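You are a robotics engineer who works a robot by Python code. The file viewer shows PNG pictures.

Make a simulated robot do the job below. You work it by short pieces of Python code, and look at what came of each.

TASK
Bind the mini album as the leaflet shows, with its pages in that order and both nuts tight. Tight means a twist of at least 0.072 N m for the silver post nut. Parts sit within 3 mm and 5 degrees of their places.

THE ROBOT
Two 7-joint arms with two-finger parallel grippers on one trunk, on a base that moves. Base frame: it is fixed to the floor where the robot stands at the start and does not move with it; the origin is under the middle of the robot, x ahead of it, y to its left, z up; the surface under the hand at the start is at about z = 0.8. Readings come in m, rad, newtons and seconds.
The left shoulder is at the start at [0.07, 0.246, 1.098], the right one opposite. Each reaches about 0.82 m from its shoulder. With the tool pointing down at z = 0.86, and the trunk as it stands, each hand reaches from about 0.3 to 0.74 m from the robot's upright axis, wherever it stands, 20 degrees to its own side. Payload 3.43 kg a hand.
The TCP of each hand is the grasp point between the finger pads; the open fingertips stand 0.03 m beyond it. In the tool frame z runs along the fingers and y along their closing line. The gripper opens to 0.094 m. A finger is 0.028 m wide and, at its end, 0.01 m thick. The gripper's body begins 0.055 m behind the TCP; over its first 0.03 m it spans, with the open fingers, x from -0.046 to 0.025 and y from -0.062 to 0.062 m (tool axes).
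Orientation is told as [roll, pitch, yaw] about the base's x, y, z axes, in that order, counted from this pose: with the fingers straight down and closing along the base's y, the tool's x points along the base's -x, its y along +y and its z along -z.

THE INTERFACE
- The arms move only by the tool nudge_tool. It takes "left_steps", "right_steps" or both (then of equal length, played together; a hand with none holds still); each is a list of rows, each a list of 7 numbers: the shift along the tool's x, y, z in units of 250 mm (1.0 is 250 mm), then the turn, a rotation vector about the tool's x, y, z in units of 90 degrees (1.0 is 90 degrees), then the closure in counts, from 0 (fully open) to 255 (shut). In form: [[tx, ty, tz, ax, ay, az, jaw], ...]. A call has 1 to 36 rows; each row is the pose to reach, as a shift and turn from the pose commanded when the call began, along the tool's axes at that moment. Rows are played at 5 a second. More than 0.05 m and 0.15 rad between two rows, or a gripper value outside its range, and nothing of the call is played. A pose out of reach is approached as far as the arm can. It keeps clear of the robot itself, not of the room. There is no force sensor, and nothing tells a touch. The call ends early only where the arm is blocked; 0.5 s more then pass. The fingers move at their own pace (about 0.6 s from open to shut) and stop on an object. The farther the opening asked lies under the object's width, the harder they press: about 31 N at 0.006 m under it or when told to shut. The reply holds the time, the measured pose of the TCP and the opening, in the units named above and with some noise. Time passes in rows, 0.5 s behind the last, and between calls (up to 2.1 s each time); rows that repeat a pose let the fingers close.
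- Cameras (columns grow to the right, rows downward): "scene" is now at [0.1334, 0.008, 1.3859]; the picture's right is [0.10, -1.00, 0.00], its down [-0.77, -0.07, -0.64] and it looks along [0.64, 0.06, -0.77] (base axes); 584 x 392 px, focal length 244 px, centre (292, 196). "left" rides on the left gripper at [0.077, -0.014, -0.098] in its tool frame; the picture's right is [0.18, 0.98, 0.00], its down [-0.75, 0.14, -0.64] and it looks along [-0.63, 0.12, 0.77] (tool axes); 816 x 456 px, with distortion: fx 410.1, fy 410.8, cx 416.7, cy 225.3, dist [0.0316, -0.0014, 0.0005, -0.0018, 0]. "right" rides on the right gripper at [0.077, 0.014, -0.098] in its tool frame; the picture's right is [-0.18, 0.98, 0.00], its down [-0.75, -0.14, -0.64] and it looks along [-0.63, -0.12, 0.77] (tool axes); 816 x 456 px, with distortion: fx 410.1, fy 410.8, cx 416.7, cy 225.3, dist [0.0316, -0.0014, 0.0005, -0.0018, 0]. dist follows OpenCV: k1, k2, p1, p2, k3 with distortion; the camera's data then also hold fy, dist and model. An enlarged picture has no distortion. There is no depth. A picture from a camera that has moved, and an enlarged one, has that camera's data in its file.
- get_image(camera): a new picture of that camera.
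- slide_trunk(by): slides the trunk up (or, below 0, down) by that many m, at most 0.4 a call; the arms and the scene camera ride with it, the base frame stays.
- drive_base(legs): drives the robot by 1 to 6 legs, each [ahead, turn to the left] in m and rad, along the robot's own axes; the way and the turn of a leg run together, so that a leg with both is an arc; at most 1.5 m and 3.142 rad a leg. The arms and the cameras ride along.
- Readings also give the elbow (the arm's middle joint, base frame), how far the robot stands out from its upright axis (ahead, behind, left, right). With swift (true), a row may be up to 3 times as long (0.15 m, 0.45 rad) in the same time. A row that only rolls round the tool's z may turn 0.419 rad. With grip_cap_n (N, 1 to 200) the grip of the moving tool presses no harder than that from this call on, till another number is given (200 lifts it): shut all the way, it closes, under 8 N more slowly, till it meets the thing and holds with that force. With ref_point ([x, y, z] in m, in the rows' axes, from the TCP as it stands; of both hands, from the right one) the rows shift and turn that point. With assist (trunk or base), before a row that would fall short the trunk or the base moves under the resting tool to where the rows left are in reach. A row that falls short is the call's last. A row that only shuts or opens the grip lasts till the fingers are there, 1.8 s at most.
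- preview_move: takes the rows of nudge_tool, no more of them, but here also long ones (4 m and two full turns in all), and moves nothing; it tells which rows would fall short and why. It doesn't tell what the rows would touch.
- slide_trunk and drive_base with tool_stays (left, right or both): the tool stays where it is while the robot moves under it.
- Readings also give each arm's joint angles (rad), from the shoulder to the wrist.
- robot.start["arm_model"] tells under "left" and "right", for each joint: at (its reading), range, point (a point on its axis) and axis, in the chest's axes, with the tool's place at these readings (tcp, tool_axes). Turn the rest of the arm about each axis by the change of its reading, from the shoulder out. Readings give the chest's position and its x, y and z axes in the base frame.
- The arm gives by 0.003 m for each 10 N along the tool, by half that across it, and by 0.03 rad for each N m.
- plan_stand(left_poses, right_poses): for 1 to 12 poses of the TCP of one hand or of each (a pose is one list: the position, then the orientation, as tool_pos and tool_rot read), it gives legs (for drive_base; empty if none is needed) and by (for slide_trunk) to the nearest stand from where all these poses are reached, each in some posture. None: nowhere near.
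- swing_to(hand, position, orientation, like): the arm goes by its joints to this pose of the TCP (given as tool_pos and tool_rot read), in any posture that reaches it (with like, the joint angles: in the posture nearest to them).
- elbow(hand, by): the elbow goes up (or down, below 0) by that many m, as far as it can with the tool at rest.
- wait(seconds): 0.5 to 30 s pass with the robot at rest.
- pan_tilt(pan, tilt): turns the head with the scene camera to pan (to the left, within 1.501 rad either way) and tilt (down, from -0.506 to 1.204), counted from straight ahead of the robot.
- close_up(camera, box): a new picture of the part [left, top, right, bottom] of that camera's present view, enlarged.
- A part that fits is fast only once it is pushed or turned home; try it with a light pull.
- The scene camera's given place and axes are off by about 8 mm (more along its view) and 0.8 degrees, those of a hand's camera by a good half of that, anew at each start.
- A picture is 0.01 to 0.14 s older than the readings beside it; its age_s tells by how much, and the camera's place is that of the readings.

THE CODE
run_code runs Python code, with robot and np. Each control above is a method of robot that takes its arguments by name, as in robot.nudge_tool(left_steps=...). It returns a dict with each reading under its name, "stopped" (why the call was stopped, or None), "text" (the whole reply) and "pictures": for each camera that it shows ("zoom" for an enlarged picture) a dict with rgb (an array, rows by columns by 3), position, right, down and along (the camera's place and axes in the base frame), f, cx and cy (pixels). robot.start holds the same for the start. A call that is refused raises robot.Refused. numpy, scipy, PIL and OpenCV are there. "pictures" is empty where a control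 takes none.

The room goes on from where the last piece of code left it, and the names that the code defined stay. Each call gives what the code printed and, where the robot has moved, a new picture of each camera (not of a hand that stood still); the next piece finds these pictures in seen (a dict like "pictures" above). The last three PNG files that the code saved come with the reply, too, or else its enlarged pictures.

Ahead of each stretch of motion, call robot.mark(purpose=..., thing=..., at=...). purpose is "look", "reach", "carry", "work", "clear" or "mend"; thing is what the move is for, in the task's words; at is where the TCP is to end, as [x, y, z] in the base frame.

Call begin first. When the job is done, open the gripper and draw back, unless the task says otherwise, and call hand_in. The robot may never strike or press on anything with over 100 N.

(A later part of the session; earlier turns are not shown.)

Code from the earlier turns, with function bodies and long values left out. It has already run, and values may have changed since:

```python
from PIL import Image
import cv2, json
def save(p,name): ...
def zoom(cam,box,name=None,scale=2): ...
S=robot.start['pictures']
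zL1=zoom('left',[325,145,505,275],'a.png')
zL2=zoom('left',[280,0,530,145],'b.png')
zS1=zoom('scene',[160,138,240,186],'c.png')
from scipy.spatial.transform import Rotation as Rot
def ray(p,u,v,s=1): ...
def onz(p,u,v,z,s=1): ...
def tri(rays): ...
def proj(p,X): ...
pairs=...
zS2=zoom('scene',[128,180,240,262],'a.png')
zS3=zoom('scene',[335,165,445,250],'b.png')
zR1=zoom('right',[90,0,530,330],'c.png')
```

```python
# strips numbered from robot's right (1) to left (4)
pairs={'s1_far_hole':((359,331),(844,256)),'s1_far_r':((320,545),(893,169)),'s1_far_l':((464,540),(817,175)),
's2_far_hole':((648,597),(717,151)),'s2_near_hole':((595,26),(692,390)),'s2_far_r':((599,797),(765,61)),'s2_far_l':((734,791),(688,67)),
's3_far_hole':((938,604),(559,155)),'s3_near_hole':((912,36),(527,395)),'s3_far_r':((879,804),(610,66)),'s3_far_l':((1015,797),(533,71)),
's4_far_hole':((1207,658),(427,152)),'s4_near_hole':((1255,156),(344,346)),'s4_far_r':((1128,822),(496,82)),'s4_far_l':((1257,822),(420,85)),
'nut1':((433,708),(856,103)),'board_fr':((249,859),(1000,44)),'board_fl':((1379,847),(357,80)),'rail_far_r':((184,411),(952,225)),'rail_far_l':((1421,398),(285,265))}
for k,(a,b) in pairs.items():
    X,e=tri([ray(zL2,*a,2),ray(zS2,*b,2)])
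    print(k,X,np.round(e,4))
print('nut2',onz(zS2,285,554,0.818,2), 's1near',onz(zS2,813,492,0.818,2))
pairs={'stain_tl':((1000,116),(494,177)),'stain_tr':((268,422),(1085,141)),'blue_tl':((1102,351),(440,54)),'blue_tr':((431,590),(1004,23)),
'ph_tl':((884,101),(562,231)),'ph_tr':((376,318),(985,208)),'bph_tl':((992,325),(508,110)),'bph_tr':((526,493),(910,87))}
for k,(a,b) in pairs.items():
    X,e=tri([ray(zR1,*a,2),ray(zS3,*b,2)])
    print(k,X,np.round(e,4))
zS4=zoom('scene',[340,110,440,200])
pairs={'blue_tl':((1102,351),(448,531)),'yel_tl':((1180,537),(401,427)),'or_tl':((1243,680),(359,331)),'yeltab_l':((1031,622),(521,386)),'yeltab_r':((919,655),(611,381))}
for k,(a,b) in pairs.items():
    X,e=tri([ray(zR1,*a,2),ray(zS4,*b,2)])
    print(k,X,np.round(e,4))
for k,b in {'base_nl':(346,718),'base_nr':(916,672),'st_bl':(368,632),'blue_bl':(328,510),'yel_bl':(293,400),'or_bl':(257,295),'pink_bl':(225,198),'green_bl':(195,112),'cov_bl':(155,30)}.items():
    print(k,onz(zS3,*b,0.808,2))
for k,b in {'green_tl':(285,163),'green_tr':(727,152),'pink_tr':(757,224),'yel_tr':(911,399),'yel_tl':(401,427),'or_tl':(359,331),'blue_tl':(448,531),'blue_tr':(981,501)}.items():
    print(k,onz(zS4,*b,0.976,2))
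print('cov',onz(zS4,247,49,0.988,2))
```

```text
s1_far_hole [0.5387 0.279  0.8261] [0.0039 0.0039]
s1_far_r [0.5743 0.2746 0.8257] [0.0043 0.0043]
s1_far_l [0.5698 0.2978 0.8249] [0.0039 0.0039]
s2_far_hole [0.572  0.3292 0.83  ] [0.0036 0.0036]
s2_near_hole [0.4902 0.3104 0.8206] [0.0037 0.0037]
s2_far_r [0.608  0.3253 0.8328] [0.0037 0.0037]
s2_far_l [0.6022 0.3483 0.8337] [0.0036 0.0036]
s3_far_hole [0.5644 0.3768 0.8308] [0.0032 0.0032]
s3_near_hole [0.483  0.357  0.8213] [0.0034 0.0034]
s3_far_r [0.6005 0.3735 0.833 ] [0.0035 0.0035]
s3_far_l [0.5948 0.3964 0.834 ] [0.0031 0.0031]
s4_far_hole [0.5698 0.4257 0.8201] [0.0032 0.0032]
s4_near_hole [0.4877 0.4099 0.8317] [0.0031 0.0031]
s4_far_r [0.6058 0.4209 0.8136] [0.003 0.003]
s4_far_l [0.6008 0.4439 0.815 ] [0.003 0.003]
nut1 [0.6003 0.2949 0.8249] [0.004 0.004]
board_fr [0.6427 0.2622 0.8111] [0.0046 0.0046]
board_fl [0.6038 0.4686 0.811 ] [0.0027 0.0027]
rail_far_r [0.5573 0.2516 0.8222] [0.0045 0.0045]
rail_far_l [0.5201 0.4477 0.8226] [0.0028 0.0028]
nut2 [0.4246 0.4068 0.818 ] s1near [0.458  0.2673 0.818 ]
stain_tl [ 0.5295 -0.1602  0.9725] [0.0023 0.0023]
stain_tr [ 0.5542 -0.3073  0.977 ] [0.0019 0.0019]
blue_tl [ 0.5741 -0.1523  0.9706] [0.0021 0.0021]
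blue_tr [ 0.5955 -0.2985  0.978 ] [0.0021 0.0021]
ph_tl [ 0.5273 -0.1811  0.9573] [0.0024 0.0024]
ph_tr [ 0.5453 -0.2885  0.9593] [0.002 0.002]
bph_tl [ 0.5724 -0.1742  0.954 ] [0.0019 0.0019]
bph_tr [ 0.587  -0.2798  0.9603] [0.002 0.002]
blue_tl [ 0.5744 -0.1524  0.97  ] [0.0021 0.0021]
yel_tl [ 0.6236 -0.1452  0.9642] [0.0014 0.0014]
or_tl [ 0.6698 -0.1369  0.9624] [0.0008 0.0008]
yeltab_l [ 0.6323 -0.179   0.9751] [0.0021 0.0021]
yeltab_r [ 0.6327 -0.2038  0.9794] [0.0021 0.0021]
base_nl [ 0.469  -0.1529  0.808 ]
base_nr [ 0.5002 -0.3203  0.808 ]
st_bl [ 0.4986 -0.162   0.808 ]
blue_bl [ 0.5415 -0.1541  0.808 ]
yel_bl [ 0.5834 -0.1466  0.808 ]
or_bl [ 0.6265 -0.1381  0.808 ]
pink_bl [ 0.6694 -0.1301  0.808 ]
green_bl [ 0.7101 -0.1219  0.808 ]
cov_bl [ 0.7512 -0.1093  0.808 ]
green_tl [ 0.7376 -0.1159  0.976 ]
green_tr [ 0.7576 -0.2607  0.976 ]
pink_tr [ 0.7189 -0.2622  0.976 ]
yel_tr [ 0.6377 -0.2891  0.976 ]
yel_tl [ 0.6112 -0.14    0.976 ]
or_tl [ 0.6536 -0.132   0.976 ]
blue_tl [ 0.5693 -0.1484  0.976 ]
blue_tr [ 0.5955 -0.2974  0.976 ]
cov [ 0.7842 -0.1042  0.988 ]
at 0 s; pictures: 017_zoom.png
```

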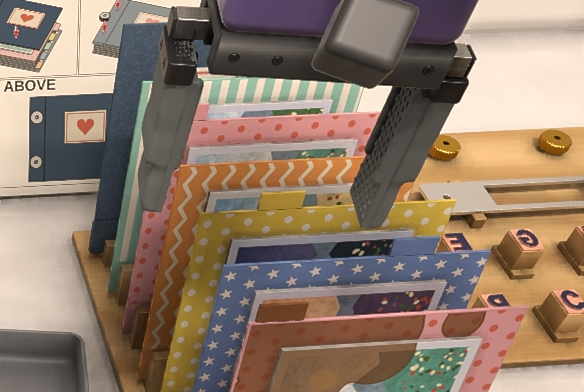

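```python
sc=S['scene']
for k,(u,v,z) in {'tab_nl':(106,277,0.80),'tab_n_mid':(350,259,.8),'tab_nr':(583,243,.8),'tab_fl':(166,128,.8),'leaf_bl':(254,159,.8),'leaf_b2':(345,155,.8),
 'tray_nl':(260,240,.825),'tray_nr':(347,244,.825),'tray_fl':(267,184,.825),'tray_fr':(341,186,.825),'leg':(212,329,0),'leg2':(497,301,0),'basefront':(290,364,0.25),'bag':(100,380,0.1),'bag2':(150,372,0.0)}.items():
    print(k,onz(sc,u,v,z))
# leaflet top: from left cam too
print(onz(S['left'],296,307,0.8),onz(S['left'],274,224,0.8),onz(S['left'],507,314,0.8), onz(S['right'],792,175,0.8))
o,d=ray(sc,246,63); 
for x in (0.85,0.9,0.95): print(o+d*(x-o[0])/d[0])
AM=robot.start['arm_model']
def fk(side,q,allpts=False):
    m=AM[side]; R=np.eye(3); t=np.zeros(3); pts=[];axs=[]
    for i in range(7):
        a=np.array(m['axis'][i]);a=a/np.linalg.norm(a);p=np.array(m['point'][i])
        pts.append(R@p+t);axs.append(R@a)
        Ri=Rot.from_rotvec(a*(q[i]-m['at'][i])).as_matrix()
        t=R@(p-Ri@p)+t; R=R@Ri
    P=R@np.array(m['tcp'])+t; T=R@np.array(m['tool_axes']).T
    return (P,T,np.array(pts),np.array(axs)) if allpts else (P,T)
for s in ('left','right'):
    P,T,pts,axs=fk(s,AM[s]['at'],True)
    print(s,np.linalg.norm(pts[3]-pts[1]),np.linalg.norm(pts[5]-pts[3]),np.linalg.norm(P-pts[5]))
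    print(fk(s,[0,0,0,0.035,0,0,0],True))
help(robot.plan_stand); print([a for a in dir(robot) if not a.startswith('_')])
```

```text
tab_nl [0.3183 0.4834 0.8   ]
tab_n_mid [ 0.4229 -0.1144  0.8   ]
tab_nr [ 0.5293 -0.7422  0.8   ]
tab_fl [0.9285 0.5995 0.8   ]
leaf_bl [0.7773 0.2062 0.8   ]
leaf_b2 [ 0.8301 -0.1191  0.8   ]
tray_nl [0.4417 0.1211 0.825 ]
tray_nr [ 0.4515 -0.1038  0.825 ]
tray_fl [0.6391 0.1347 0.825 ]
tray_fr [ 0.6526 -0.095   0.825 ]
leg [0.3663 0.439  0.    ]
leg2 [ 0.6471 -1.0646  0.    ]
basefront [0.2352 0.0254 0.25  ]
bag [0.117  0.8194 0.1   ]
bag2 [0.1657 0.6702 0.    ]
[0.9826 0.2355 0.8   ] [0.8015 0.2049 0.8   ] [0.9352 0.5956 0.8   ] [0.7819 0.1996 0.8   ]
[0.85   0.2076 1.0957]
[0.9    0.2215 1.0755]
[0.95   0.2354 1.0552]
left 0.2911194943661451 0.33580936556326124 0.19000005263157166
(array([ 0.0514,  0.2462, -0.8147]), array([[-0.9994,  0.0002, -0.0349],
       [ 0.0002,  1.    ,  0.0001],
       [ 0.0349,  0.0001, -0.9994]]), array([[ 0.0698,  0.177 ,  0.0001],
       [ 0.0698,  0.2462,  0.0001],
       [ 0.0698,  0.2462, -0.0868],
       [ 0.0401,  0.2462, -0.2895],
       [ 0.0659,  0.2462, -0.3975],
       [ 0.058 ,  0.2462, -0.6248],
       [ 0.056 ,  0.2463, -0.6798]]), array([[ 0.    , -1.    , -0.0001],
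       [ 1.    ,  0.    ,  0.0001],
       [-0.0001, -0.0001,  1.    ],
       [ 0.    ,  1.    ,  0.0001],
       [ 0.0349, -0.0001,  0.9994],
       [ 0.0174, -0.866 ,  0.4998],
       [ 0.0349, -0.0001,  0.9994]]))
right 0.29106248470045054 0.3357747757053826 0.19000005263157166
(array([ 0.0515, -0.2461, -0.8146]), array([[-0.9994,  0.0001, -0.0349],
       [ 0.0001,  1.    ,  0.    ],
       [ 0.0349,  0.    , -0.9994]]), array([[ 0.0698, -0.1771,  0.0001],
       [ 0.0698, -0.2464,  0.0001],
       [ 0.0697, -0.2463, -0.0867],
       [ 0.0401, -0.2464, -0.2895],
       [ 0.066 , -0.2463, -0.3974],
       [ 0.0581, -0.2462, -0.6248],
       [ 0.0562, -0.2462, -0.6797]]), array([[ 0.    , -1.    , -0.0001],
       [-1.    ,  0.    , -0.0001],
       [ 0.0001,  0.0001, -1.    ],
       [-0.    ,  1.    ,  0.0001],
       [-0.0348,  0.0001, -0.9994],
       [-0.0175, -0.8659, -0.4999],
       [-0.0349,  0.    , -0.9994]]))
Help on function call in module __main__:

call(**given)

['Refused', 'start']
at 0 s; pictures: none, as the robot has not moved
```

```python
R0=np.diag([-1.,1,-1])
def rpy2R(r): return Rot.from_euler('xyz',r).as_matrix()@R0
def R2rpy(R): return Rot.from_matrix(R@R0.T).as_euler('xyz')
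def unit(a): a=np.array(a,float); return a/np.linalg.norm(a)
def rotv(ax,a): return Rot.from_rotvec(unit(ax)*a).as_matrix()
D=np.pi/180
def Rz(a): return rotv([0,0,1],a)
def pageR(u,v): u=unit(u); v=unit(v-np.dot(v,u)*u); return np.stack([u,v,np.cross(u,v)],1)
def tool_in_page(al):
    z=np.array([-np.cos(al),np.sin(al),0]); y=np.array([0,0,1.]); return np.stack([np.cross(y,z),y,z],1)
def rackR(lean=11*D,hd=10*D):
    f=np.array([np.cos(hd),np.sin(hd),0]); return pageR(f*np.sin(lean)+np.array([0,0,np.cos(lean)]),np.array([-np.sin(hd),np.cos(hd),0]))
def albumR(th,hd=-1.2*D):
    v=np.array([np.cos(hd),np.sin(hd),0]);u=np.array([np.sin(hd),-np.cos(hd),0]); return pageR(u*np.cos(th)+np.array([0,0,np.sin(th)]),v)
def pose6(P,R): return [float(x) for x in list(P)+list(R2rpy(R))]
al=25*D
Rr=rackR()@tool_in_page(al); Ra=albumR(15*D)@tool_in_page(al)
rp=[pose6([0.585,-0.245,0.965],Rr),pose6([0.81,-0.20,0.98],Rr),pose6([0.82,-0.17,1.04],Rr),pose6([0.73,0.32,0.875],Ra)]
lp=[pose6([0.797,0.466,0.87],R0),pose6([0.797,0.466,0.92],R0),pose6([0.5,0.275,0.85],Rz(13*D)@R0),pose6([0.53,0.42,0.85],Rz(13*D)@R0)]
print(rp)
r=robot.plan_stand(left_poses=lp,right_poses=rp); print(r['text'])
r=robot.plan_stand(left_poses=lp+[pose6([0.425,0.407,0.845],R0)],right_poses=rp); print(r['text'])
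for x in (0.85,0.9,0.95,1.0):
    r=robot.plan_stand(left_poses=[pose6([x,0.35,0.87],R0)],right_poses=[pose6([x+0.08,-0.14,0.87],R0)]); print(x,r['text'])
```

```text
[[0.585, -0.245, 0.965, 0.211274245391477, -0.42778186954346875, 1.6565872443912513], [0.81, -0.2, 0.98, 0.211274245391477, -0.42778186954346875, 1.6565872443912513], [0.82, -0.17, 1.04, 0.211274245391477, -0.42778186954346875, 1.6565872443912513], [0.73, 0.32, 0.875, 1.3325635643748421, -0.10960095102656009, -0.4441459390490945]]
legs: [[0.0, 0.244], [0.3092, 0.0], [0.0, 0.017]]
by: 0.1
legs: [[0.0, 0.244], [0.3092, 0.0], [0.0, 0.279]]
by: 0.1
0.85 legs: [[0.0, 0.197], [0.3824, 0.0], [0.0, -0.197]]
by: 0.0
0.9 legs: [[0.0, -0.166], [0.4562, 0.0], [0.0, 0.428]]
by: 0.1
0.95 legs: [[0.0, -0.166], [0.4562, 0.0], [0.0, 0.428]]
by: 0.1
1.0 legs: [[0.0, -0.166], [0.4562, 0.0], [0.0, 0.428]]
by: 0.1
at 0 s; pictures: scene
```

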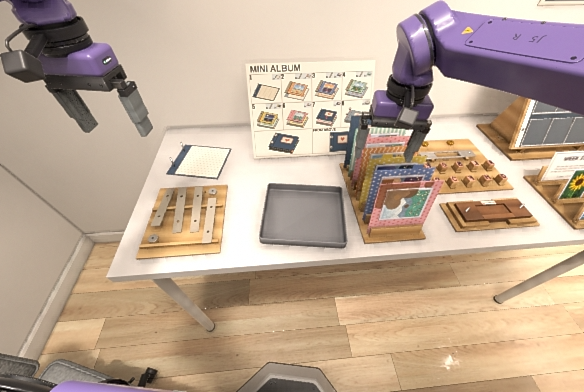

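```python
from scipy.optimize import least_squares
LIM={s:np.array(AM[s]['range']) for s in AM}
def chestT(st): X,Y,psi,dz=st; return np.array([X,Y,1.0983+dz]),Rz(psi)
def ik(side,P,R,st,q0,w=0.02,qref=None):
    c,Rc=chestT(st); Pc=Rc.T@(np.array(P)-c); Rt=Rc.T@R
    lo,hi=LIM[side].T; q=np.clip(np.array(q0,float),lo+1e-3,hi-1e-3); mid=(lo+hi)/2
    for it in range(80):
        p,T,pts,axs=fk(side,q,True)
        e=np.r_[Pc-p,0.3*Rot.from_matrix(Rt@T.T).as_rotvec()]
        J=np.vstack([np.cross(axs,p-pts).T,0.3*axs.T])
        Ji=J.T@np.linalg.inv(J@J.T+1e-4*np.eye(6))
        dq=Ji@e
        if w>0 and it<60:
            g=-(np.exp((q-hi)/0.2)-np.exp((lo-q)/0.2))*0.3
            dq+=(np.eye(7)-np.linalg.pinv(J)@J)@g
        n=np.abs(dq).max()
        if n>0.3: dq*=0.3/n
        q=np.clip(q+dq,lo,hi)
        if n<1e-5: break
    p,T,pts,axs=fk(side,q,True)
    err=np.linalg.norm(np.r_[Pc-p,0.3*Rot.from_matrix(Rt@T.T).as_rotvec()])
    return q,err,Rc@pts[3]+c
def margin(side,q): lo,hi=LIM[side].T; return np.minimum(q-lo,hi-q).min()
rng=np.random.default_rng(0)
def allik(side,P,R,st,n=14):
    out=[]
    for i in range(n):
        q0=rng.uniform(LIM[side][:,0],LIM[side][:,1]); q0[:4]=[rng.uniform(.5,2.5),rng.uniform(0,1.2),rng.uniform(-1,1),1.3]
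        q,e,el=ik(side,P,R,st,q0)
        if e<1e-3 and not any(np.abs(q-o[0]).max()<0.5 for o in out): out.append((q,el))
    return out
import time
t=time.time()
for st in [(0.22,0.06,8*D,0.05)]:
    for nm,P,R in [('blue',[0.585,-0.245,0.965],Rr),('cov',[0.81,-0.20,0.98],Rr),('alb',[0.73,0.32,0.875],Ra)]:
        for q,el in allik('right',P,R,st): print(nm,np.round(q,2),np.round(el,2),round(margin('right',q),2))
    for nm,P,R in [('postF',[0.797,0.466,0.87],R0),('s1',[0.5,0.275,0.85],Rz(13*D)@R0),('nut2',[0.425,0.407,0.845],R0)]:
        for q,el in allik('left',P,R,st): print(nm,np.round(q,2),np.round(el,2),round(margin('left',q),2))
print(time.time()-t)
```

```text
blue [2.05 1.82 1.1  2.19 1.28 2.01 1.34] [ 0.33 -0.46  1.11] 0.32
blue [ 2.67  0.02 -0.61  2.19  0.91 -1.26 -2.24] [ 0.48 -0.17  1.4 ] 0.29
blue [ 2.47 -0.23 -0.75  2.19 -2.73  1.48 -0.1 ] [ 0.51 -0.1   1.36] 0.13
cov [ 2.29  0.37 -0.06  1.25  0.63 -1.57 -1.46] [ 0.56 -0.25  1.3 ] 0.68
cov [2.09 0.85 0.71 1.25 2.   1.71 1.13] [ 0.54 -0.35  1.23] 0.87
cov [ 1.97 -0.22 -0.94  1.25 -2.69  2.08  0.06] [ 0.59 -0.1   1.24] 0.18
cov [1.71 0.99 1.36 1.25 1.51 1.94 1.18] [ 0.54 -0.37  1.17] 0.92
alb [ 1.45  0.06  1.03  1.41  2.67 -0.59 -2.34] [ 0.61 -0.13  1.1 ] 0.19
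alb [ 0.94  0.18  1.66  1.41 -0.3   0.34 -0.55] [ 0.56 -0.16  0.98] 0.58
alb [ 1.25  0.15  1.28  1.41 -0.67  0.47  0.16] [ 0.6  -0.15  1.05] 0.55
postF [ 1.94  0.38  0.38  1.05 -0.28 -1.17  0.31] [0.5  0.45 1.22] 0.79
postF [1.51 0.69 1.4  1.05 1.15 1.63 2.87] [0.47 0.51 1.13] 0.13
postF [ 1.81 -0.27 -0.77  1.05 -2.56  1.3   2.11] [0.54 0.3  1.2 ] 0.13
postF [ 1.98  0.09 -0.11  1.05  0.38 -1.09 -0.02] [0.52 0.38 1.24] 0.49
postF [ 1.6   0.67  1.22  1.05 -0.93 -1.54  0.66] [0.47 0.5  1.15] 1.02
postF [ 1.91 -0.14 -0.48  1.05  0.93 -1.17 -0.23] [0.54 0.33 1.22] 0.27
s1 [ 2.2   0.71  0.55  2.45 -1.43 -1.    1.9 ] [0.43 0.52 1.26] 0.06
s1 [ 2.57 -0.19  0.24  2.45  0.24 -0.11  0.2 ] [0.44 0.28 1.37] 0.06
s1 [ 2.45  0.22  0.33  2.45  1.61  0.44 -1.63] [0.45 0.39 1.35] 0.06
s1 [ 2.55 -0.12  0.25  2.45 -0.41 -0.12  0.83] [0.44 0.3  1.37] 0.06
s1 [ 0.87  1.09  1.84  2.45 -1.43 -1.92  2.02] [0.35 0.57 1.05] 0.06
2.1500048637390137
at 0 s; pictures: none, as the robot has not moved
```

```python
for q4 in (0.035,0.3,0.5,0.7,0.9,1.1,2.0,2.2,2.3,2.4,2.51):
    P,T,pts,axs=fk('left',[0,0,0,q4,0,0,0],True); print(q4,round(np.linalg.norm(pts[5]-pts[1]),3),end='; ')
print()
def wd(side,P,R,st):
    c,Rc=chestT(st); sh=c+Rc@np.array([0.0698,0.2463 if side=='left' else -0.2463,0]); return np.linalg.norm(np.array(P)-0.19*R[:,2]-sh)
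keys=[('right',[0.585,-0.245,0.965],Rr),('right',[0.81,-0.20,0.98],Rr),('right',[0.82,-0.17,1.03],Rr),('right',[0.73,0.32,0.875],Ra),
('left',[0.797,0.466,0.87],R0),('left',[0.5,0.275,0.85],R0),('left',[0.5,0.275,0.92],R0),('left',[0.425,0.407,0.845],R0),('left',[0.425,0.407,0.89],R0),('left',[0.52,0.37,0.92],R0)]
res=[]
for X in np.arange(0.1,0.3,0.01):
  for Y in np.arange(-0.04,0.16,0.02):
    for psi in np.arange(-10,31,4)*D:
      for dz in (0,0.05,0.1,0.14):
        ds=np.array([wd(s,P,R,(X,Y,psi,dz)) for s,P,R in keys])
        res.append((min(0.62-ds.max(),ds.min()-0.245),X,Y,psi/D,dz,ds))
res.sort(key=lambda r:-r[0])
for r in res[:14]: print(np.round(r[:5],3),np.round(r[5],3))
```

```text
0.035 0.625; 0.3 0.626; 0.5 0.619; 0.7 0.607; 0.9 0.588; 1.1 0.564; 2.0 0.389; 2.2 0.338; 2.3 0.312; 2.4 0.285; 2.51 0.254; 
[ 0.021  0.24   0.    10.     0.14 ] [0.311 0.514 0.516 0.581 0.599 0.307 0.268 0.3   0.271 0.307]
[ 0.021  0.26   0.    14.     0.14 ] [0.282 0.48  0.481 0.558 0.596 0.306 0.266 0.298 0.269 0.305]
[ 0.02  0.25  0.02 14.    0.14] [0.298 0.492 0.492 0.549 0.599 0.313 0.274 0.294 0.265 0.306]
[ 0.019  0.23   0.02  10.     0.14 ] [0.326 0.526 0.527 0.573 0.601 0.314 0.276 0.296 0.267 0.309]
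[ 0.018  0.27   0.02  18.     0.14 ] [0.273 0.46  0.458 0.527 0.597 0.311 0.272 0.293 0.263 0.305]
[0.018 0.22  0.02  6.    0.14 ] [0.348 0.551 0.553 0.592 0.595 0.309 0.269 0.292 0.263 0.303]
[ 0.017  0.24   0.04  14.     0.14 ] [0.315 0.505 0.504 0.542 0.602 0.321 0.283 0.291 0.262 0.31 ]
[ 0.017  0.27  -0.04  14.     0.14 ] [0.262 0.468 0.471 0.581 0.603 0.303 0.263 0.315 0.288 0.314]
[ 0.017  0.27   0.    18.     0.14 ] [0.264 0.457 0.457 0.54  0.603 0.312 0.273 0.302 0.274 0.311]
[ 0.016  0.26  -0.02  14.     0.14 ] [0.276 0.478 0.481 0.572 0.604 0.308 0.268 0.309 0.281 0.313]
[ 0.016  0.25  -0.02  10.     0.14 ] [0.297 0.503 0.506 0.589 0.597 0.302 0.261 0.305 0.277 0.307]
[0.016 0.21  0.02  6.    0.14 ] [0.357 0.561 0.563 0.598 0.604 0.316 0.278 0.298 0.269 0.311]
[0.016 0.23  0.    6.    0.14 ] [0.333 0.54  0.543 0.599 0.593 0.302 0.261 0.297 0.268 0.302]
[ 0.016  0.22   0.04  10.     0.14 ] [0.342 0.539 0.539 0.566 0.604 0.323 0.285 0.293 0.264 0.312]
at 0 s; pictures: none, as the robot has not moved
```

```python
LOG=[]
def rd(r):
    global LAST; LAST=r; LOG.append({k:v for k,v in r.items() if k not in('pictures','text')}); return r
# keep more views from this first stand for calibration
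zS5=zoom('scene',[160,138,240,186]); zL3=zoom('left',[325,145,505,275]); zR2=zoom('right',[330,0,560,130])
for z in (zS5,zL3,zR2): print({a:b for a,b in z.items() if a!='rgb'})
robot.mark(purpose='look',thing='table edge and album parts',at=[0.4716,0.348,1.1515])
r=rd(robot.pan_tilt(pan=0.096,tilt=1.1)); print(r['text'])
```

```text
{'position': array([0.1334, 0.008 , 1.3859]), 'right': array([ 0.0951, -0.9955,  0.0001]), 'down': array([-0.7652, -0.0732, -0.6396]), 'along': array([ 0.6367,  0.0608, -0.7687]), 'f': 1779.2, 'cx': 963.6, 'cy': 444.2, 'age_s': 0.044}
{'position': array([0.397 , 0.3345, 1.2493]), 'right': array([-0.1843,  0.9828,  0.0004]), 'down': array([0.7537, 0.141 , 0.6419]), 'along': array([ 0.6309,  0.1187, -0.7667]), 'f': 1431.3, 'cx': 413.6, 'cy': 279.5, 'age_s': 0.02}
{'position': array([ 0.4774, -0.1362,  1.1636]), 'right': array([0.1857, 0.9826, 0.    ]), 'down': array([ 0.7535, -0.1424,  0.6418]), 'along': array([ 0.6307, -0.1192, -0.7668]), 'f': 1447.4, 'cx': 308.2, 'cy': 787.1, 'age_s': 0.042}
time_s: 1.1
left_tool_pos: [0.4716, 0.348, 1.1515]
left_tool_rot: [-0.001, 0.0, 0.0]
left_finger_gap: 0.0939
left_joint angles: [2.96, 0.618, 0.269, 1.588, -0.051, -1.859, 0.82]
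left_elbow: [0.1444, 0.4066, 1.3292]
right_tool_pos: [0.5552, -0.1503, 1.0671]
right_tool_rot: [-0.001, 0.001, -0.002]
right_finger_gap: 0.0941
right_joint angles: [2.353, 0.403, 0.862, 1.381, 1.798, 1.738, -3.011]
right_elbow: [0.2762, -0.3379, 1.2769]
trunk travel left (down, up): [-0.678, 0.162]
robot x, y, heading: [-0.0009, 0.0001, -0.001]
stands out: [0.604, 0.272, 0.481, 0.419]
chest position: [0.0004, 0.0003, 1.0983]
chest axes: [[1.0, 0.0, -0.0002], [0.0, 1.0, -0.0001], [0.0002, 0.0001, 1.0]]
head pan, tilt: [0.096, 1.098]
at 1 s; pictures: scene, 025_zoom.png, 026_zoom.png, 027_zoom.png
```

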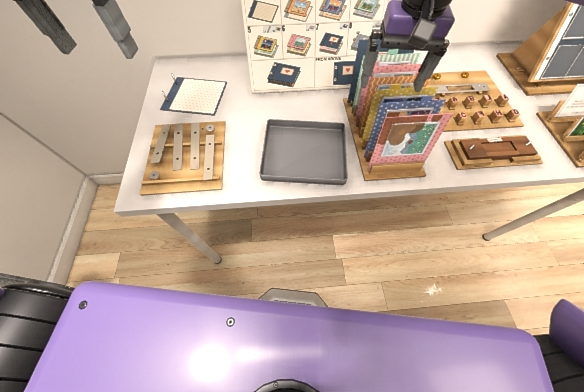

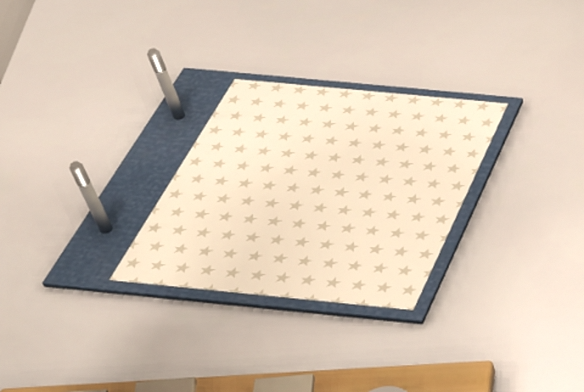

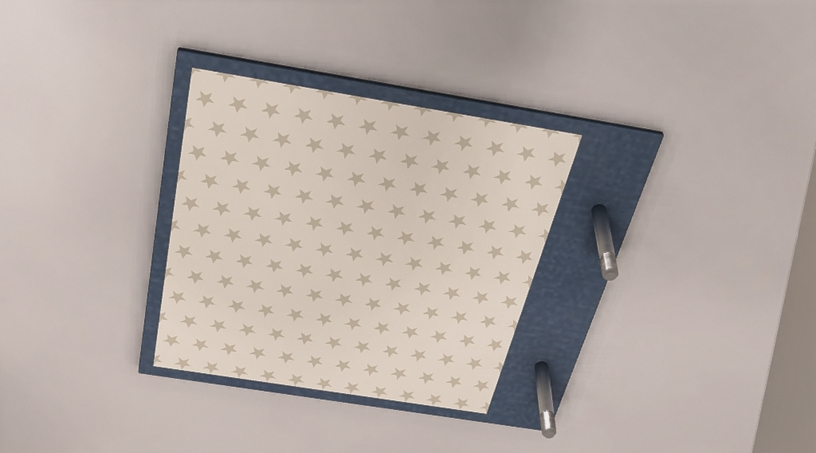

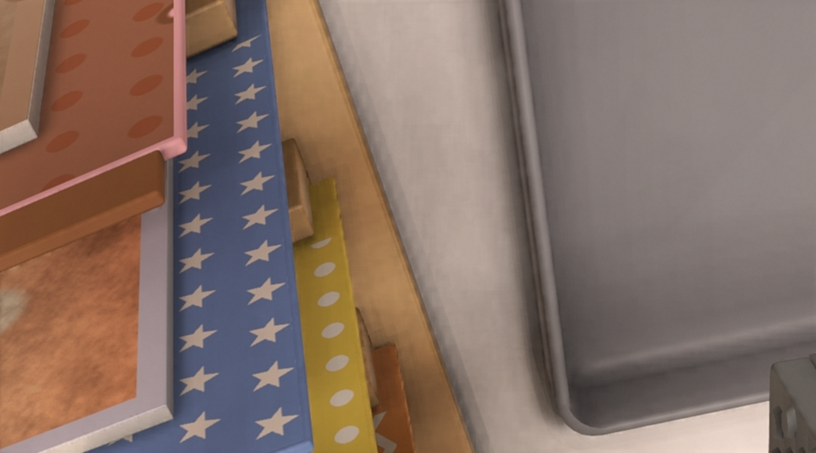

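```python
VIEWS={'zL1':zL1,'zL2':zL2,'zS1':zS1,'zS2':zS2,'zS3':zS3,'zS4':zS4,'zR1':zR1,'zR2':zR2,'L0':S['left'],'R0':S['right'],'S0':S['scene']}
VIEWS['S1a']=zoom('scene',[150,65,240,125]); VIEWS['S1b']=zoom('scene',[125,115,245,196]); VIEWS['S1c']=zoom('scene',[335,75,495,183])
robot.mark(purpose='reach',thing='album pages and back cover',at=[0.80,-0.03,1.197])
r=rd(robot.slide_trunk(by=0.13)); print(r['stopped'])
r=rd(robot.drive_base(legs=[[0.232,0.165]])); print(r['text'])
```

```text
None
time_s: 5.9
left_tool_pos: [0.6413, 0.4412, 1.2815]
left_tool_rot: [-0.001, -0.002, 0.165]
left_finger_gap: 0.0939
left_joint angles: [2.96, 0.614, 0.267, 1.588, -0.049, -1.857, 0.817]
left_elbow: [0.3038, 0.4424, 1.4593]
right_tool_pos: [0.8057, -0.0355, 1.197]
right_tool_rot: [0.0, -0.002, 0.165]
right_finger_gap: 0.0941
right_joint angles: [2.353, 0.403, 0.86, 1.381, 1.798, 1.737, -3.011]
right_elbow: [0.5673, -0.2689, 1.4066]
trunk travel left (down, up): [-0.808, 0.032]
robot x, y, heading: [0.2345, 0.0191, 0.166]
stands out: [0.603, 0.272, 0.48, 0.42]
chest position: [0.2327, 0.0195, 1.2282]
chest axes: [[0.9862, 0.1657, 0.0009], [-0.1657, 0.9862, 0.0002], [-0.0009, -0.0003, 1.0]]
head pan, tilt: [0.096, 1.098]
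at 6 s; pictures: scene, right, left, 030_zoom.png, 031_zoom.png, 032_zoom.png
```

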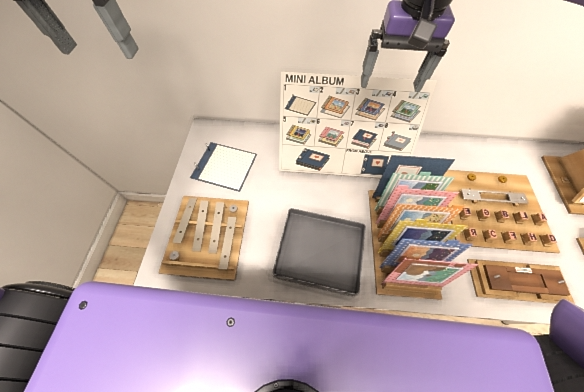

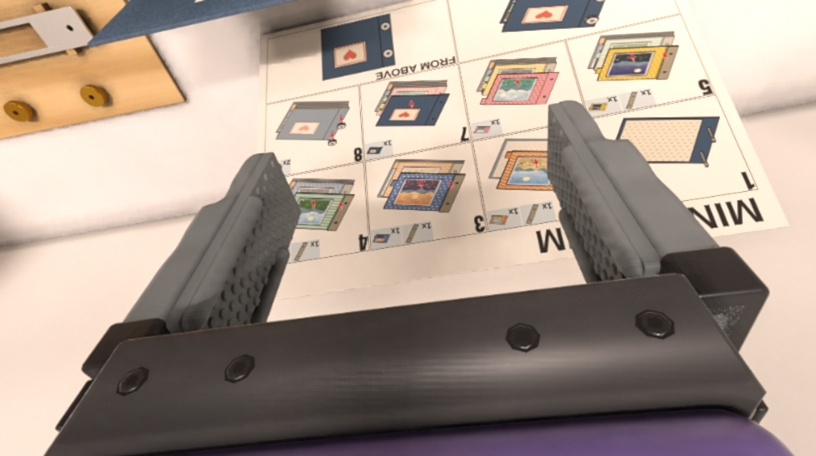

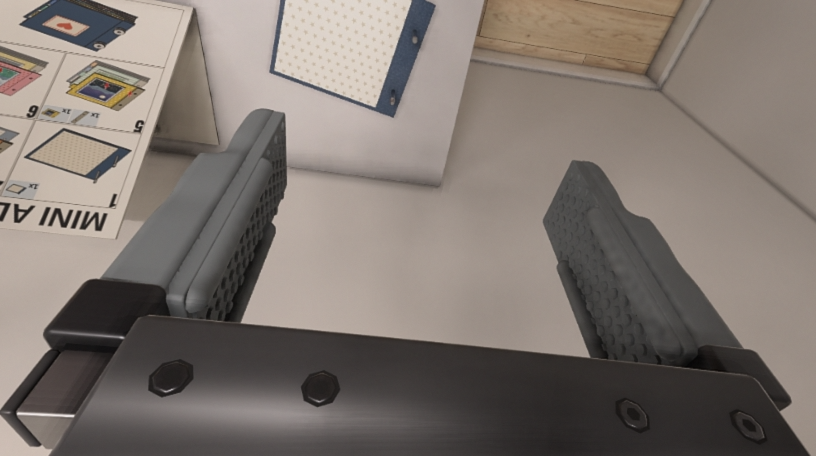

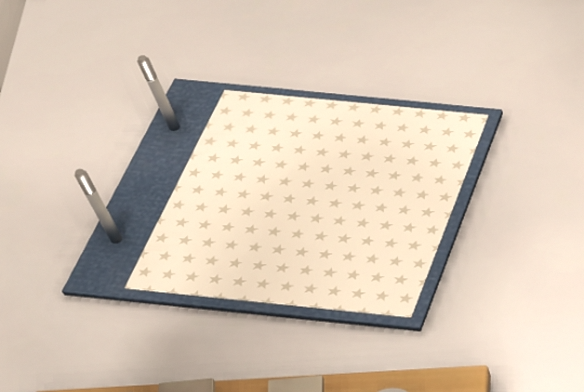

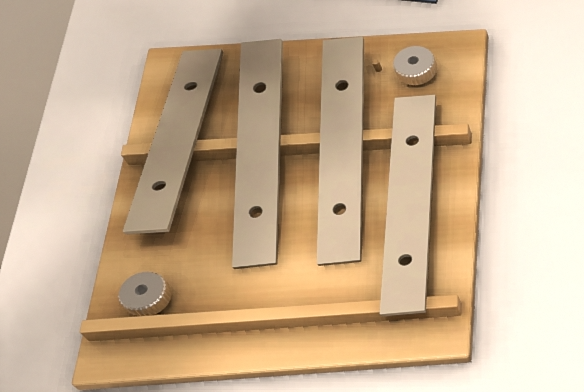

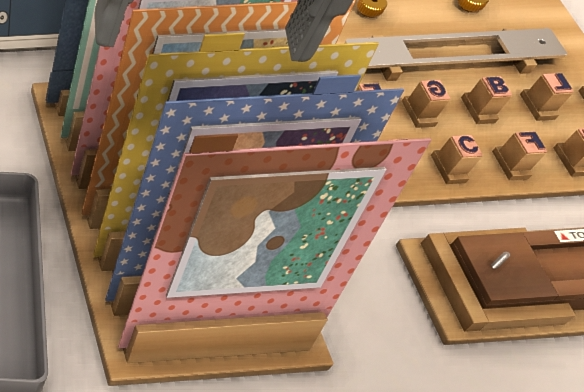

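```python
for k in seen: VIEWS[k+'_2']=seen[k]
for k,p in seen.items(): print(k,{a:b for a,b in p.items() if a!='rgb'})
VIEWS['S2a']=zoom('scene',[178,135,268,195]); VIEWS['L2a']=zoom('left',[250,0,470,125])
VIEWS['S2b']=zoom('scene',[145,190,277,282],'a.png')
VIEWS['S2c']=zoom('scene',[362,150,482,230],'b.png')
VIEWS['S2d']=zoom('scene',[362,218,482,300],'c.png')
```

```text
scene {'position': array([0.3478, 0.0449, 1.4995]), 'right': array([ 0.2587, -0.9659, -0.0001]), 'down': array([-0.8597, -0.2302, -0.4561]), 'along': array([ 0.4405,  0.1181, -0.89  ]), 'f': 243.7, 'cx': 292.0, 'cy': 196.0, 'age_s': 0.043}
right {'position': array([ 0.7267, -0.0362,  1.2948]), 'right': array([0.0195, 0.9998, 0.0008]), 'down': array([ 0.7658, -0.0154,  0.643 ]), 'along': array([ 0.6429, -0.0119, -0.7659]), 'f': 410.1, 'cx': 416.7, 'cy': 225.3, 'fy': 410.8, 'dist': array([ 0.0316, -0.0014,  0.0005, -0.0018,  0.    ]), 'model': 'radial', 'age_s': 0.041}
left {'position': array([0.5689, 0.4139, 1.3798]), 'right': array([-0.343 ,  0.9394,  0.0004]), 'down': array([0.7201, 0.2627, 0.6422]), 'along': array([ 0.6032,  0.2205, -0.7665]), 'f': 410.1, 'cx': 416.7, 'cy': 225.3, 'fy': 410.8, 'dist': array([ 0.0316, -0.0014,  0.0005, -0.0018,  0.    ]), 'model': 'radial', 'age_s': 0.019}
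at 6 s; pictures: a.png, b.png, c.png
```

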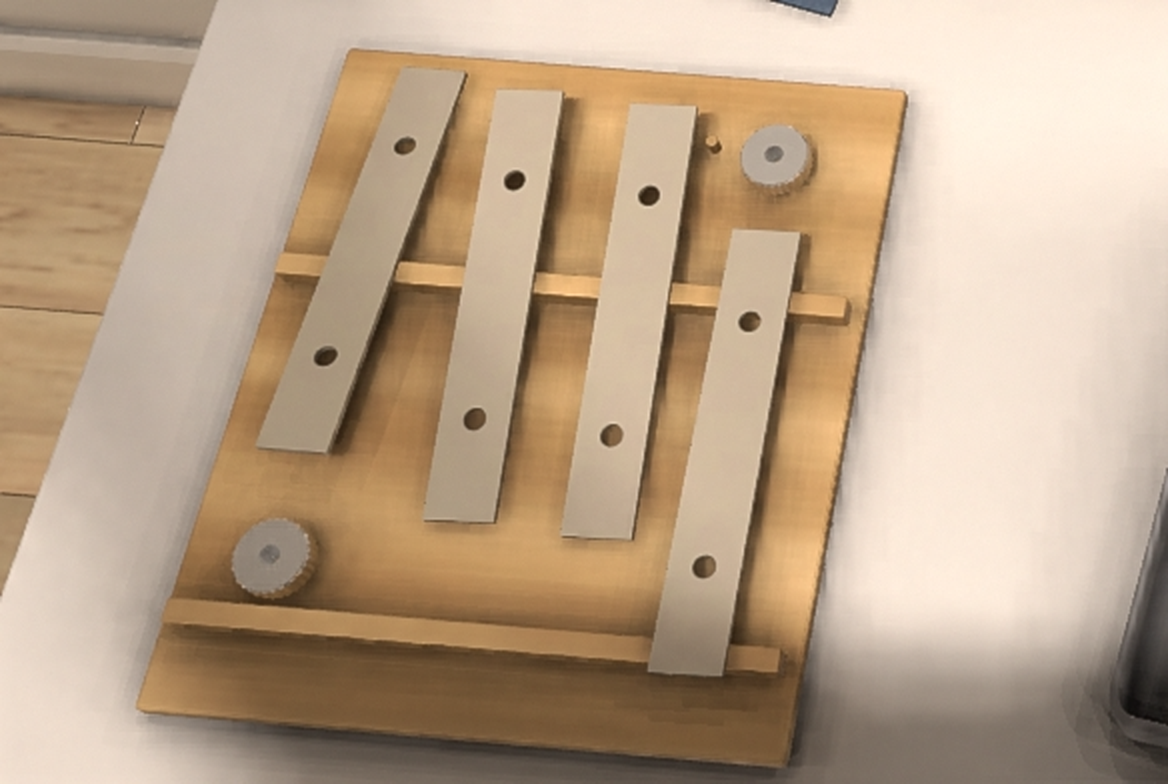

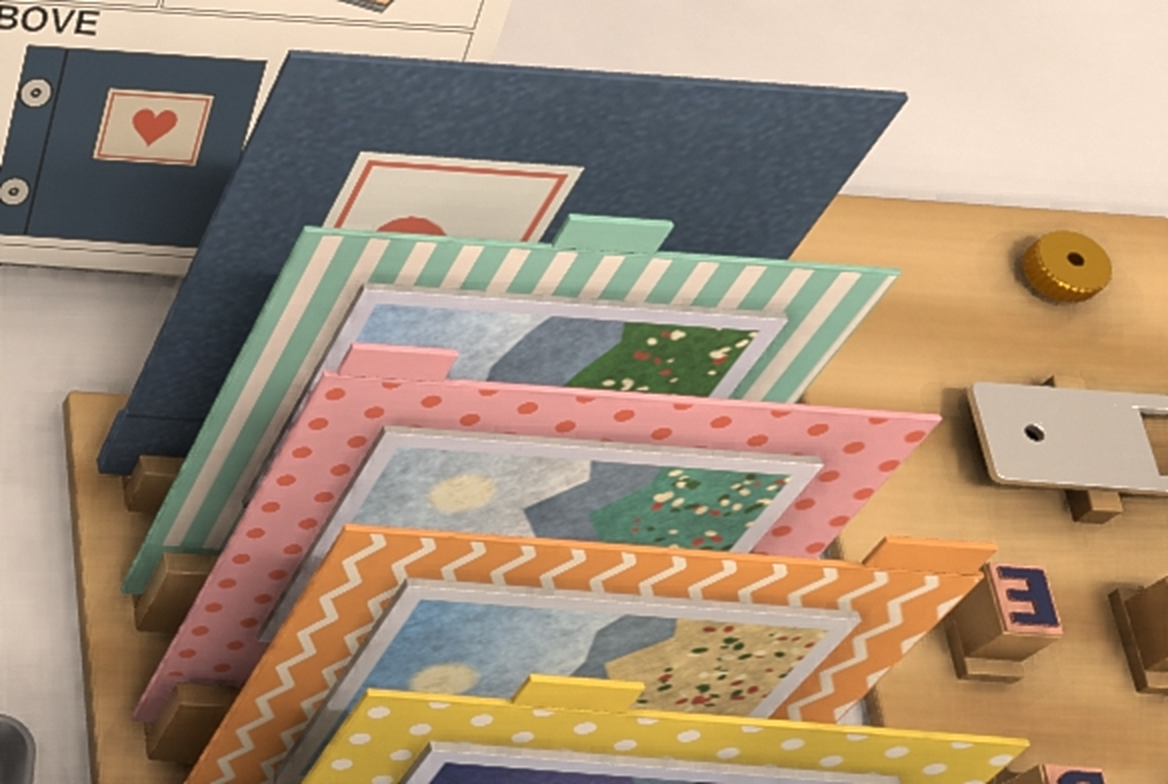

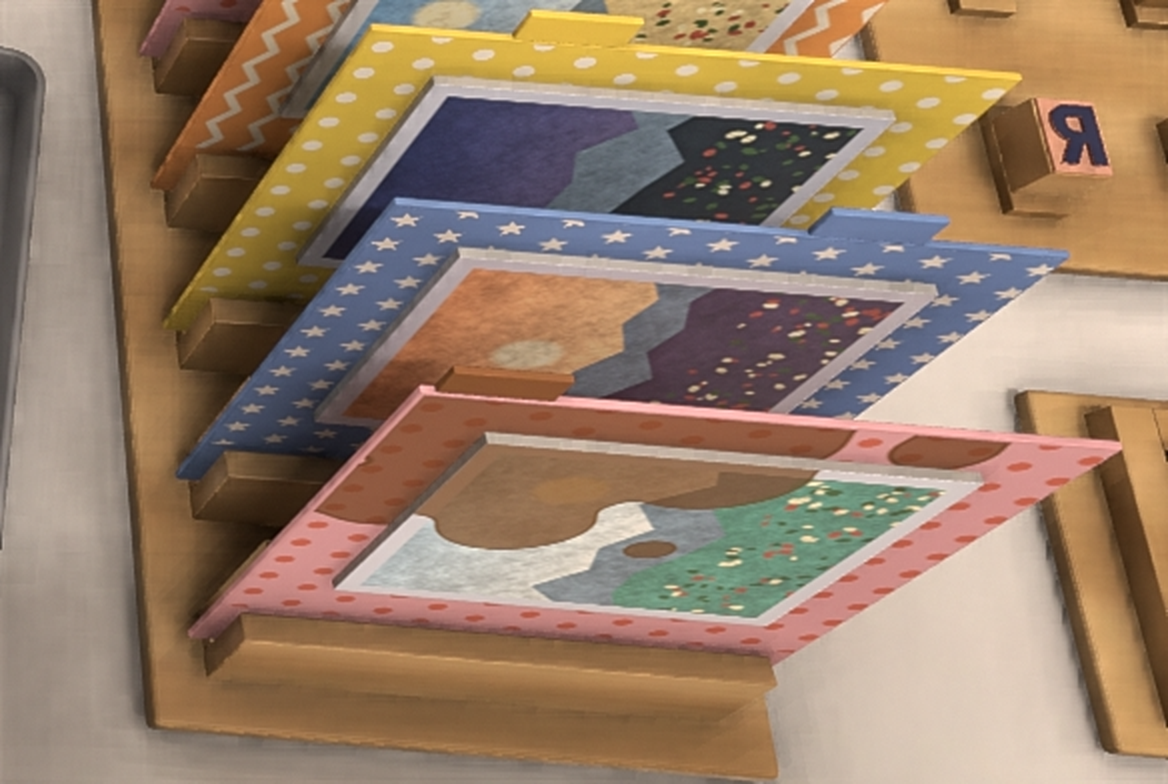

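```python
from scipy import ndimage as ndi
OBS=[]; VINFO={}
def vinfo(name,cam,pid): VINFO[name]=(cam,pid)
for n in ('zL1','zL2'): vinfo(n,'left','L0')
for n in ('zS1','zS2','zS3','zS4'): vinfo(n,'scene','S0')
for n in ('zR1','zR2'): vinfo(n,'right','R0')
for n in ('S1a','S1b','S1c'): vinfo(n,'scene','S1')
for n in ('S2a','S2b','S2c','S2d'): vinfo(n,'scene','S2')
vinfo('L2a','left','L2'); vinfo('right_2','right','R2'); vinfo('left_2','left','L2')
def add(view,d,s=2,sig=0.8):
    for k,(u,v) in d.items(): OBS.append((view,k,u/s,v/s,sig))
add('zL1',{'bc_nr':(357,99),'bc_nl':(1327,269),'bc_fr':(277,745),'pa_nr':(385,136),'pa_nl':(1164,270),'pa_fl':(974,827),'pa_fr':(307,732)})
add('zS1',{'bc_nr':(846,642),'bc_nl':(86,567),'bc_fr':(1046,198),'bc_fl':(368,137),'pa_nr':(828,620),'pa_nl':(220,558),'pa_fl':(470,158),'pa_fr':(1015,207)})
add('zL2',{'s1_f':(359,331),'s1_fr':(320,545),'s1_fl':(464,540),'s2_f':(648,597),'s2_n':(595,26),'s2_fr':(599,797),'s2_fl':(734,791),'s3_f':(938,604),'s3_n':(912,36),'s3_fr':(879,804),'s3_fl':(1015,797),'s4_f':(1207,658),'s4_n':(1255,156),'s4_fr':(1128,822),'s4_fl':(1257,822),'nut1':(433,708),'bo_fr':(249,859),'bo_fl':(1379,847)})
add('zS2',{'s1_f':(844,256),'s1_n':(813,492),'s1_fr':(893,169),'s1_fl':(817,175),'s2_f':(717,151),'s2_n':(692,390),'s2_fr':(765,61),'s2_fl':(688,67),'s3_f':(559,155),'s3_n':(527,395),'s3_fr':(610,66),'s3_fl':(533,71),'s4_f':(427,152),'s4_n':(344,346),'s4_fr':(496,82),'s4_fl':(420,85),'nut1':(856,103),'nut2':(285,554),'bo_fr':(1000,44),'bo_fl':(357,80),
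 's1_nl':(755,603),'s1_nr':(846,597),'s2_nl':(639,498),'s2_nr':(724,492),'s3_nl':(472,505),'s3_nr':(558,498),'s4_nl':(264,437),'s4_nr':(353,433)})
add('S2b',{'s1_f':(749,321),'s1_n':(704,566),'s1_fr':(800,232),'s1_fl':(732,229),'s2_f':(648,195),'s2_n':(611,435),'s2_fr':(696,107),'s2_fl':(630,104),'s3_f':(514,180),'s3_n':(475,418),'s3_fr':(562,92),'s3_fl':(497,89),'s4_f':(405,145),'s4_n':(325,356),'s4_fr':(466,72),'s4_fl':(402,67),'nut1':(773,153),'nut2':(269,553),'bo_fr':(906,91),'bo_fl':(350,48),
 's1_nl':(648,672),'s1_nr':(723,675),'s2_nl':(561,535),'s2_nr':(632,538),'s3_nl':(424,519),'s3_nr':(495,521),'s4_nl':(257,446),'s4_nr':(327,451)})
add('zR1',{'st_tl':(1002,117),'st_tr':(267,423),'blue_tl':(1103,351),'blue_tr':(431,590),'yellow_tl':(1181,537),'orange_tl':(1243,680),'sph_tl':(884,96),'sph_tr':(375,316),'bph_tl':(991,318),'bph_tr':(526,489),'yph_tl':(1074,494),'oph_tl':(1143,637),'oph_tr':(746,757),'pph_tl':(1200,756),'pph_tr':(830,853),'ytab_l':(1032,623),'ytab_r':(919,656)},sig=1.2)
add('zS3',{'st_tl':(494,177),'st_tr':(1085,141),'blue_tl':(440,54),'blue_tr':(1004,23),'sph_tl':(562,234),'sph_tr':(985,210),'bph_tl':(507,113),'bph_tr':(910,90),'st_bl':(368,632),'blue_bl':(328,510),'yellow_bl':(293,400),'orange_bl':(257,295),'pink_bl':(225,198),'green_bl':(195,112),'rb_nl':(346,718)})
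add('zS4',{'blue_tl':(448,531),'blue_tr':(981,501),'yellow_tl':(401,427),'yellow_tr':(911,399),'orange_tl':(359,331),'green_tl':(285,163),'cover_tl':(247,49),'ytab_l':(521,386),'ytab_r':(611,381),'yph_tl':(461,481),'oph_tl':(417,385),'pph_tl':(379,298),'pph_tr':(714,282),'cover_bl':(179,500),'green_bl':(217,583),'pink_bl':(245,667),'orange_bl':(275,761),'rb_fl':(146,464)})
add('S2c',{'cover_tl':(290,53),'cover_tr':(907,95),'green_tl':(305,229),'green_tr':(900,271),'pink_tl':(325,374),'pink_tr':(941,417),'orange_tl':(346,527),'orange_tr':(983,575),'yellow_tl':(369,691),'yellow_tr':(1029,741),'ytab_l':(531,676),'ytab_r':(643,684),'oph_tl':(407,585),'oph_tr':(858,620),'pph_tl':(383,432),'pph_tr':(821,464),'cover_bl':(98,469),'green_bl':(122,590),'pink_bl':(134,718),'rb_fl':(68,393)})
add('S2d',{'yellow_tl':(372,27),'yellow_tr':(1021,75),'blue_tl':(396,201),'blue_tr':(1068,254),'st_tl':(421,388),'st_tr':(1121,444),'sph_tl':(485,442),'sph_tr':(983,482),'bph_tl':(458,256),'bph_tr':(936,293),'yph_tl':(433,83),'orange_bl':(151,185),'yellow_bl':(164,325),'blue_bl':(177,475),'st_bl':(189,635),'rb_nl':(148,724)})
# stars of the back cover
def starblobs(p,z=0.805):
    g=cv2.cvtColor(np.asarray(p['rgb']).astype(np.uint8),cv2.COLOR_RGB2GRAY).astype(np.float32)
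    X,_=np.meshgrid(np.arange(g.shape[1]),np.arange(g.shape[0]))
    bright=ndi.gaussian_filter(g,1)>0.5*(np.percentile(g,97)+np.percentile(g,3))*0.95
    lab,n=ndi.label(bright); c=proj(p,[0.75,0.38,z])[0]; m=lab==lab[min(int(c[1]),g.shape[0]-1),int(c[0])]
    m=ndi.binary_fill_holes(m); m=ndi.binary_erosion(m,iterations=5)
    bg=ndi.gaussian_filter(ndi.grey_closing(ndi.gaussian_filter(g,1),size=(19,19)),2); d=(bg-ndi.gaussian_filter(g,1.0))/bg
    thr=0.45*np.percentile(d[m],98); lab,n=ndi.label((d>thr)); out=[]
    for i in range(1,n+1):
        k=lab==i
        if k.sum()<15 or not m[k].all(): continue
        w=(d-thr*0.8)*k; y,x=ndi.center_of_mass(w); out.append((x+0.5,y+0.5,k.sum()))
    out=np.array(out); return out[out[:,2]>0.6*np.median(out[:,2])]
SB={n:starblobs(VIEWS[n]) for n in ('zL1','zS1','S1a','S2a','L2a')}
print({n:len(b) for n,b in SB.items()})
def show(p,pts,name,scale=2,labels=None):
    im=cv2.resize(np.asarray(p['rgb']).astype(np.uint8),None,fx=scale,fy=scale,interpolation=cv2.INTER_CUBIC)
    for i,q in enumerate(pts):
        c=(int(round(q[0]*scale-.5)),int(round(q[1]*scale-.5))); cv2.drawMarker(im,c,(255,0,0),cv2.MARKER_CROSS,10,1)
        if labels is not None: cv2.putText(im,str(labels[i]),(c[0]+5,c[1]-5),0,0.45,(255,0,0),1)
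    Image.fromarray(im).save(name)
show(VIEWS['S2a'],SB['S2a'],'a.png'); show(VIEWS['L2a'],SB['L2a'],'b.png'); show(VIEWS['S1a'],SB['S1a'],'c.png')
```

```text
{'zL1': 127, 'zS1': 127, 'S1a': 127, 'S2a': 127, 'L2a': 103}
at 6 s; pictures: a.png, b.png, c.png
```

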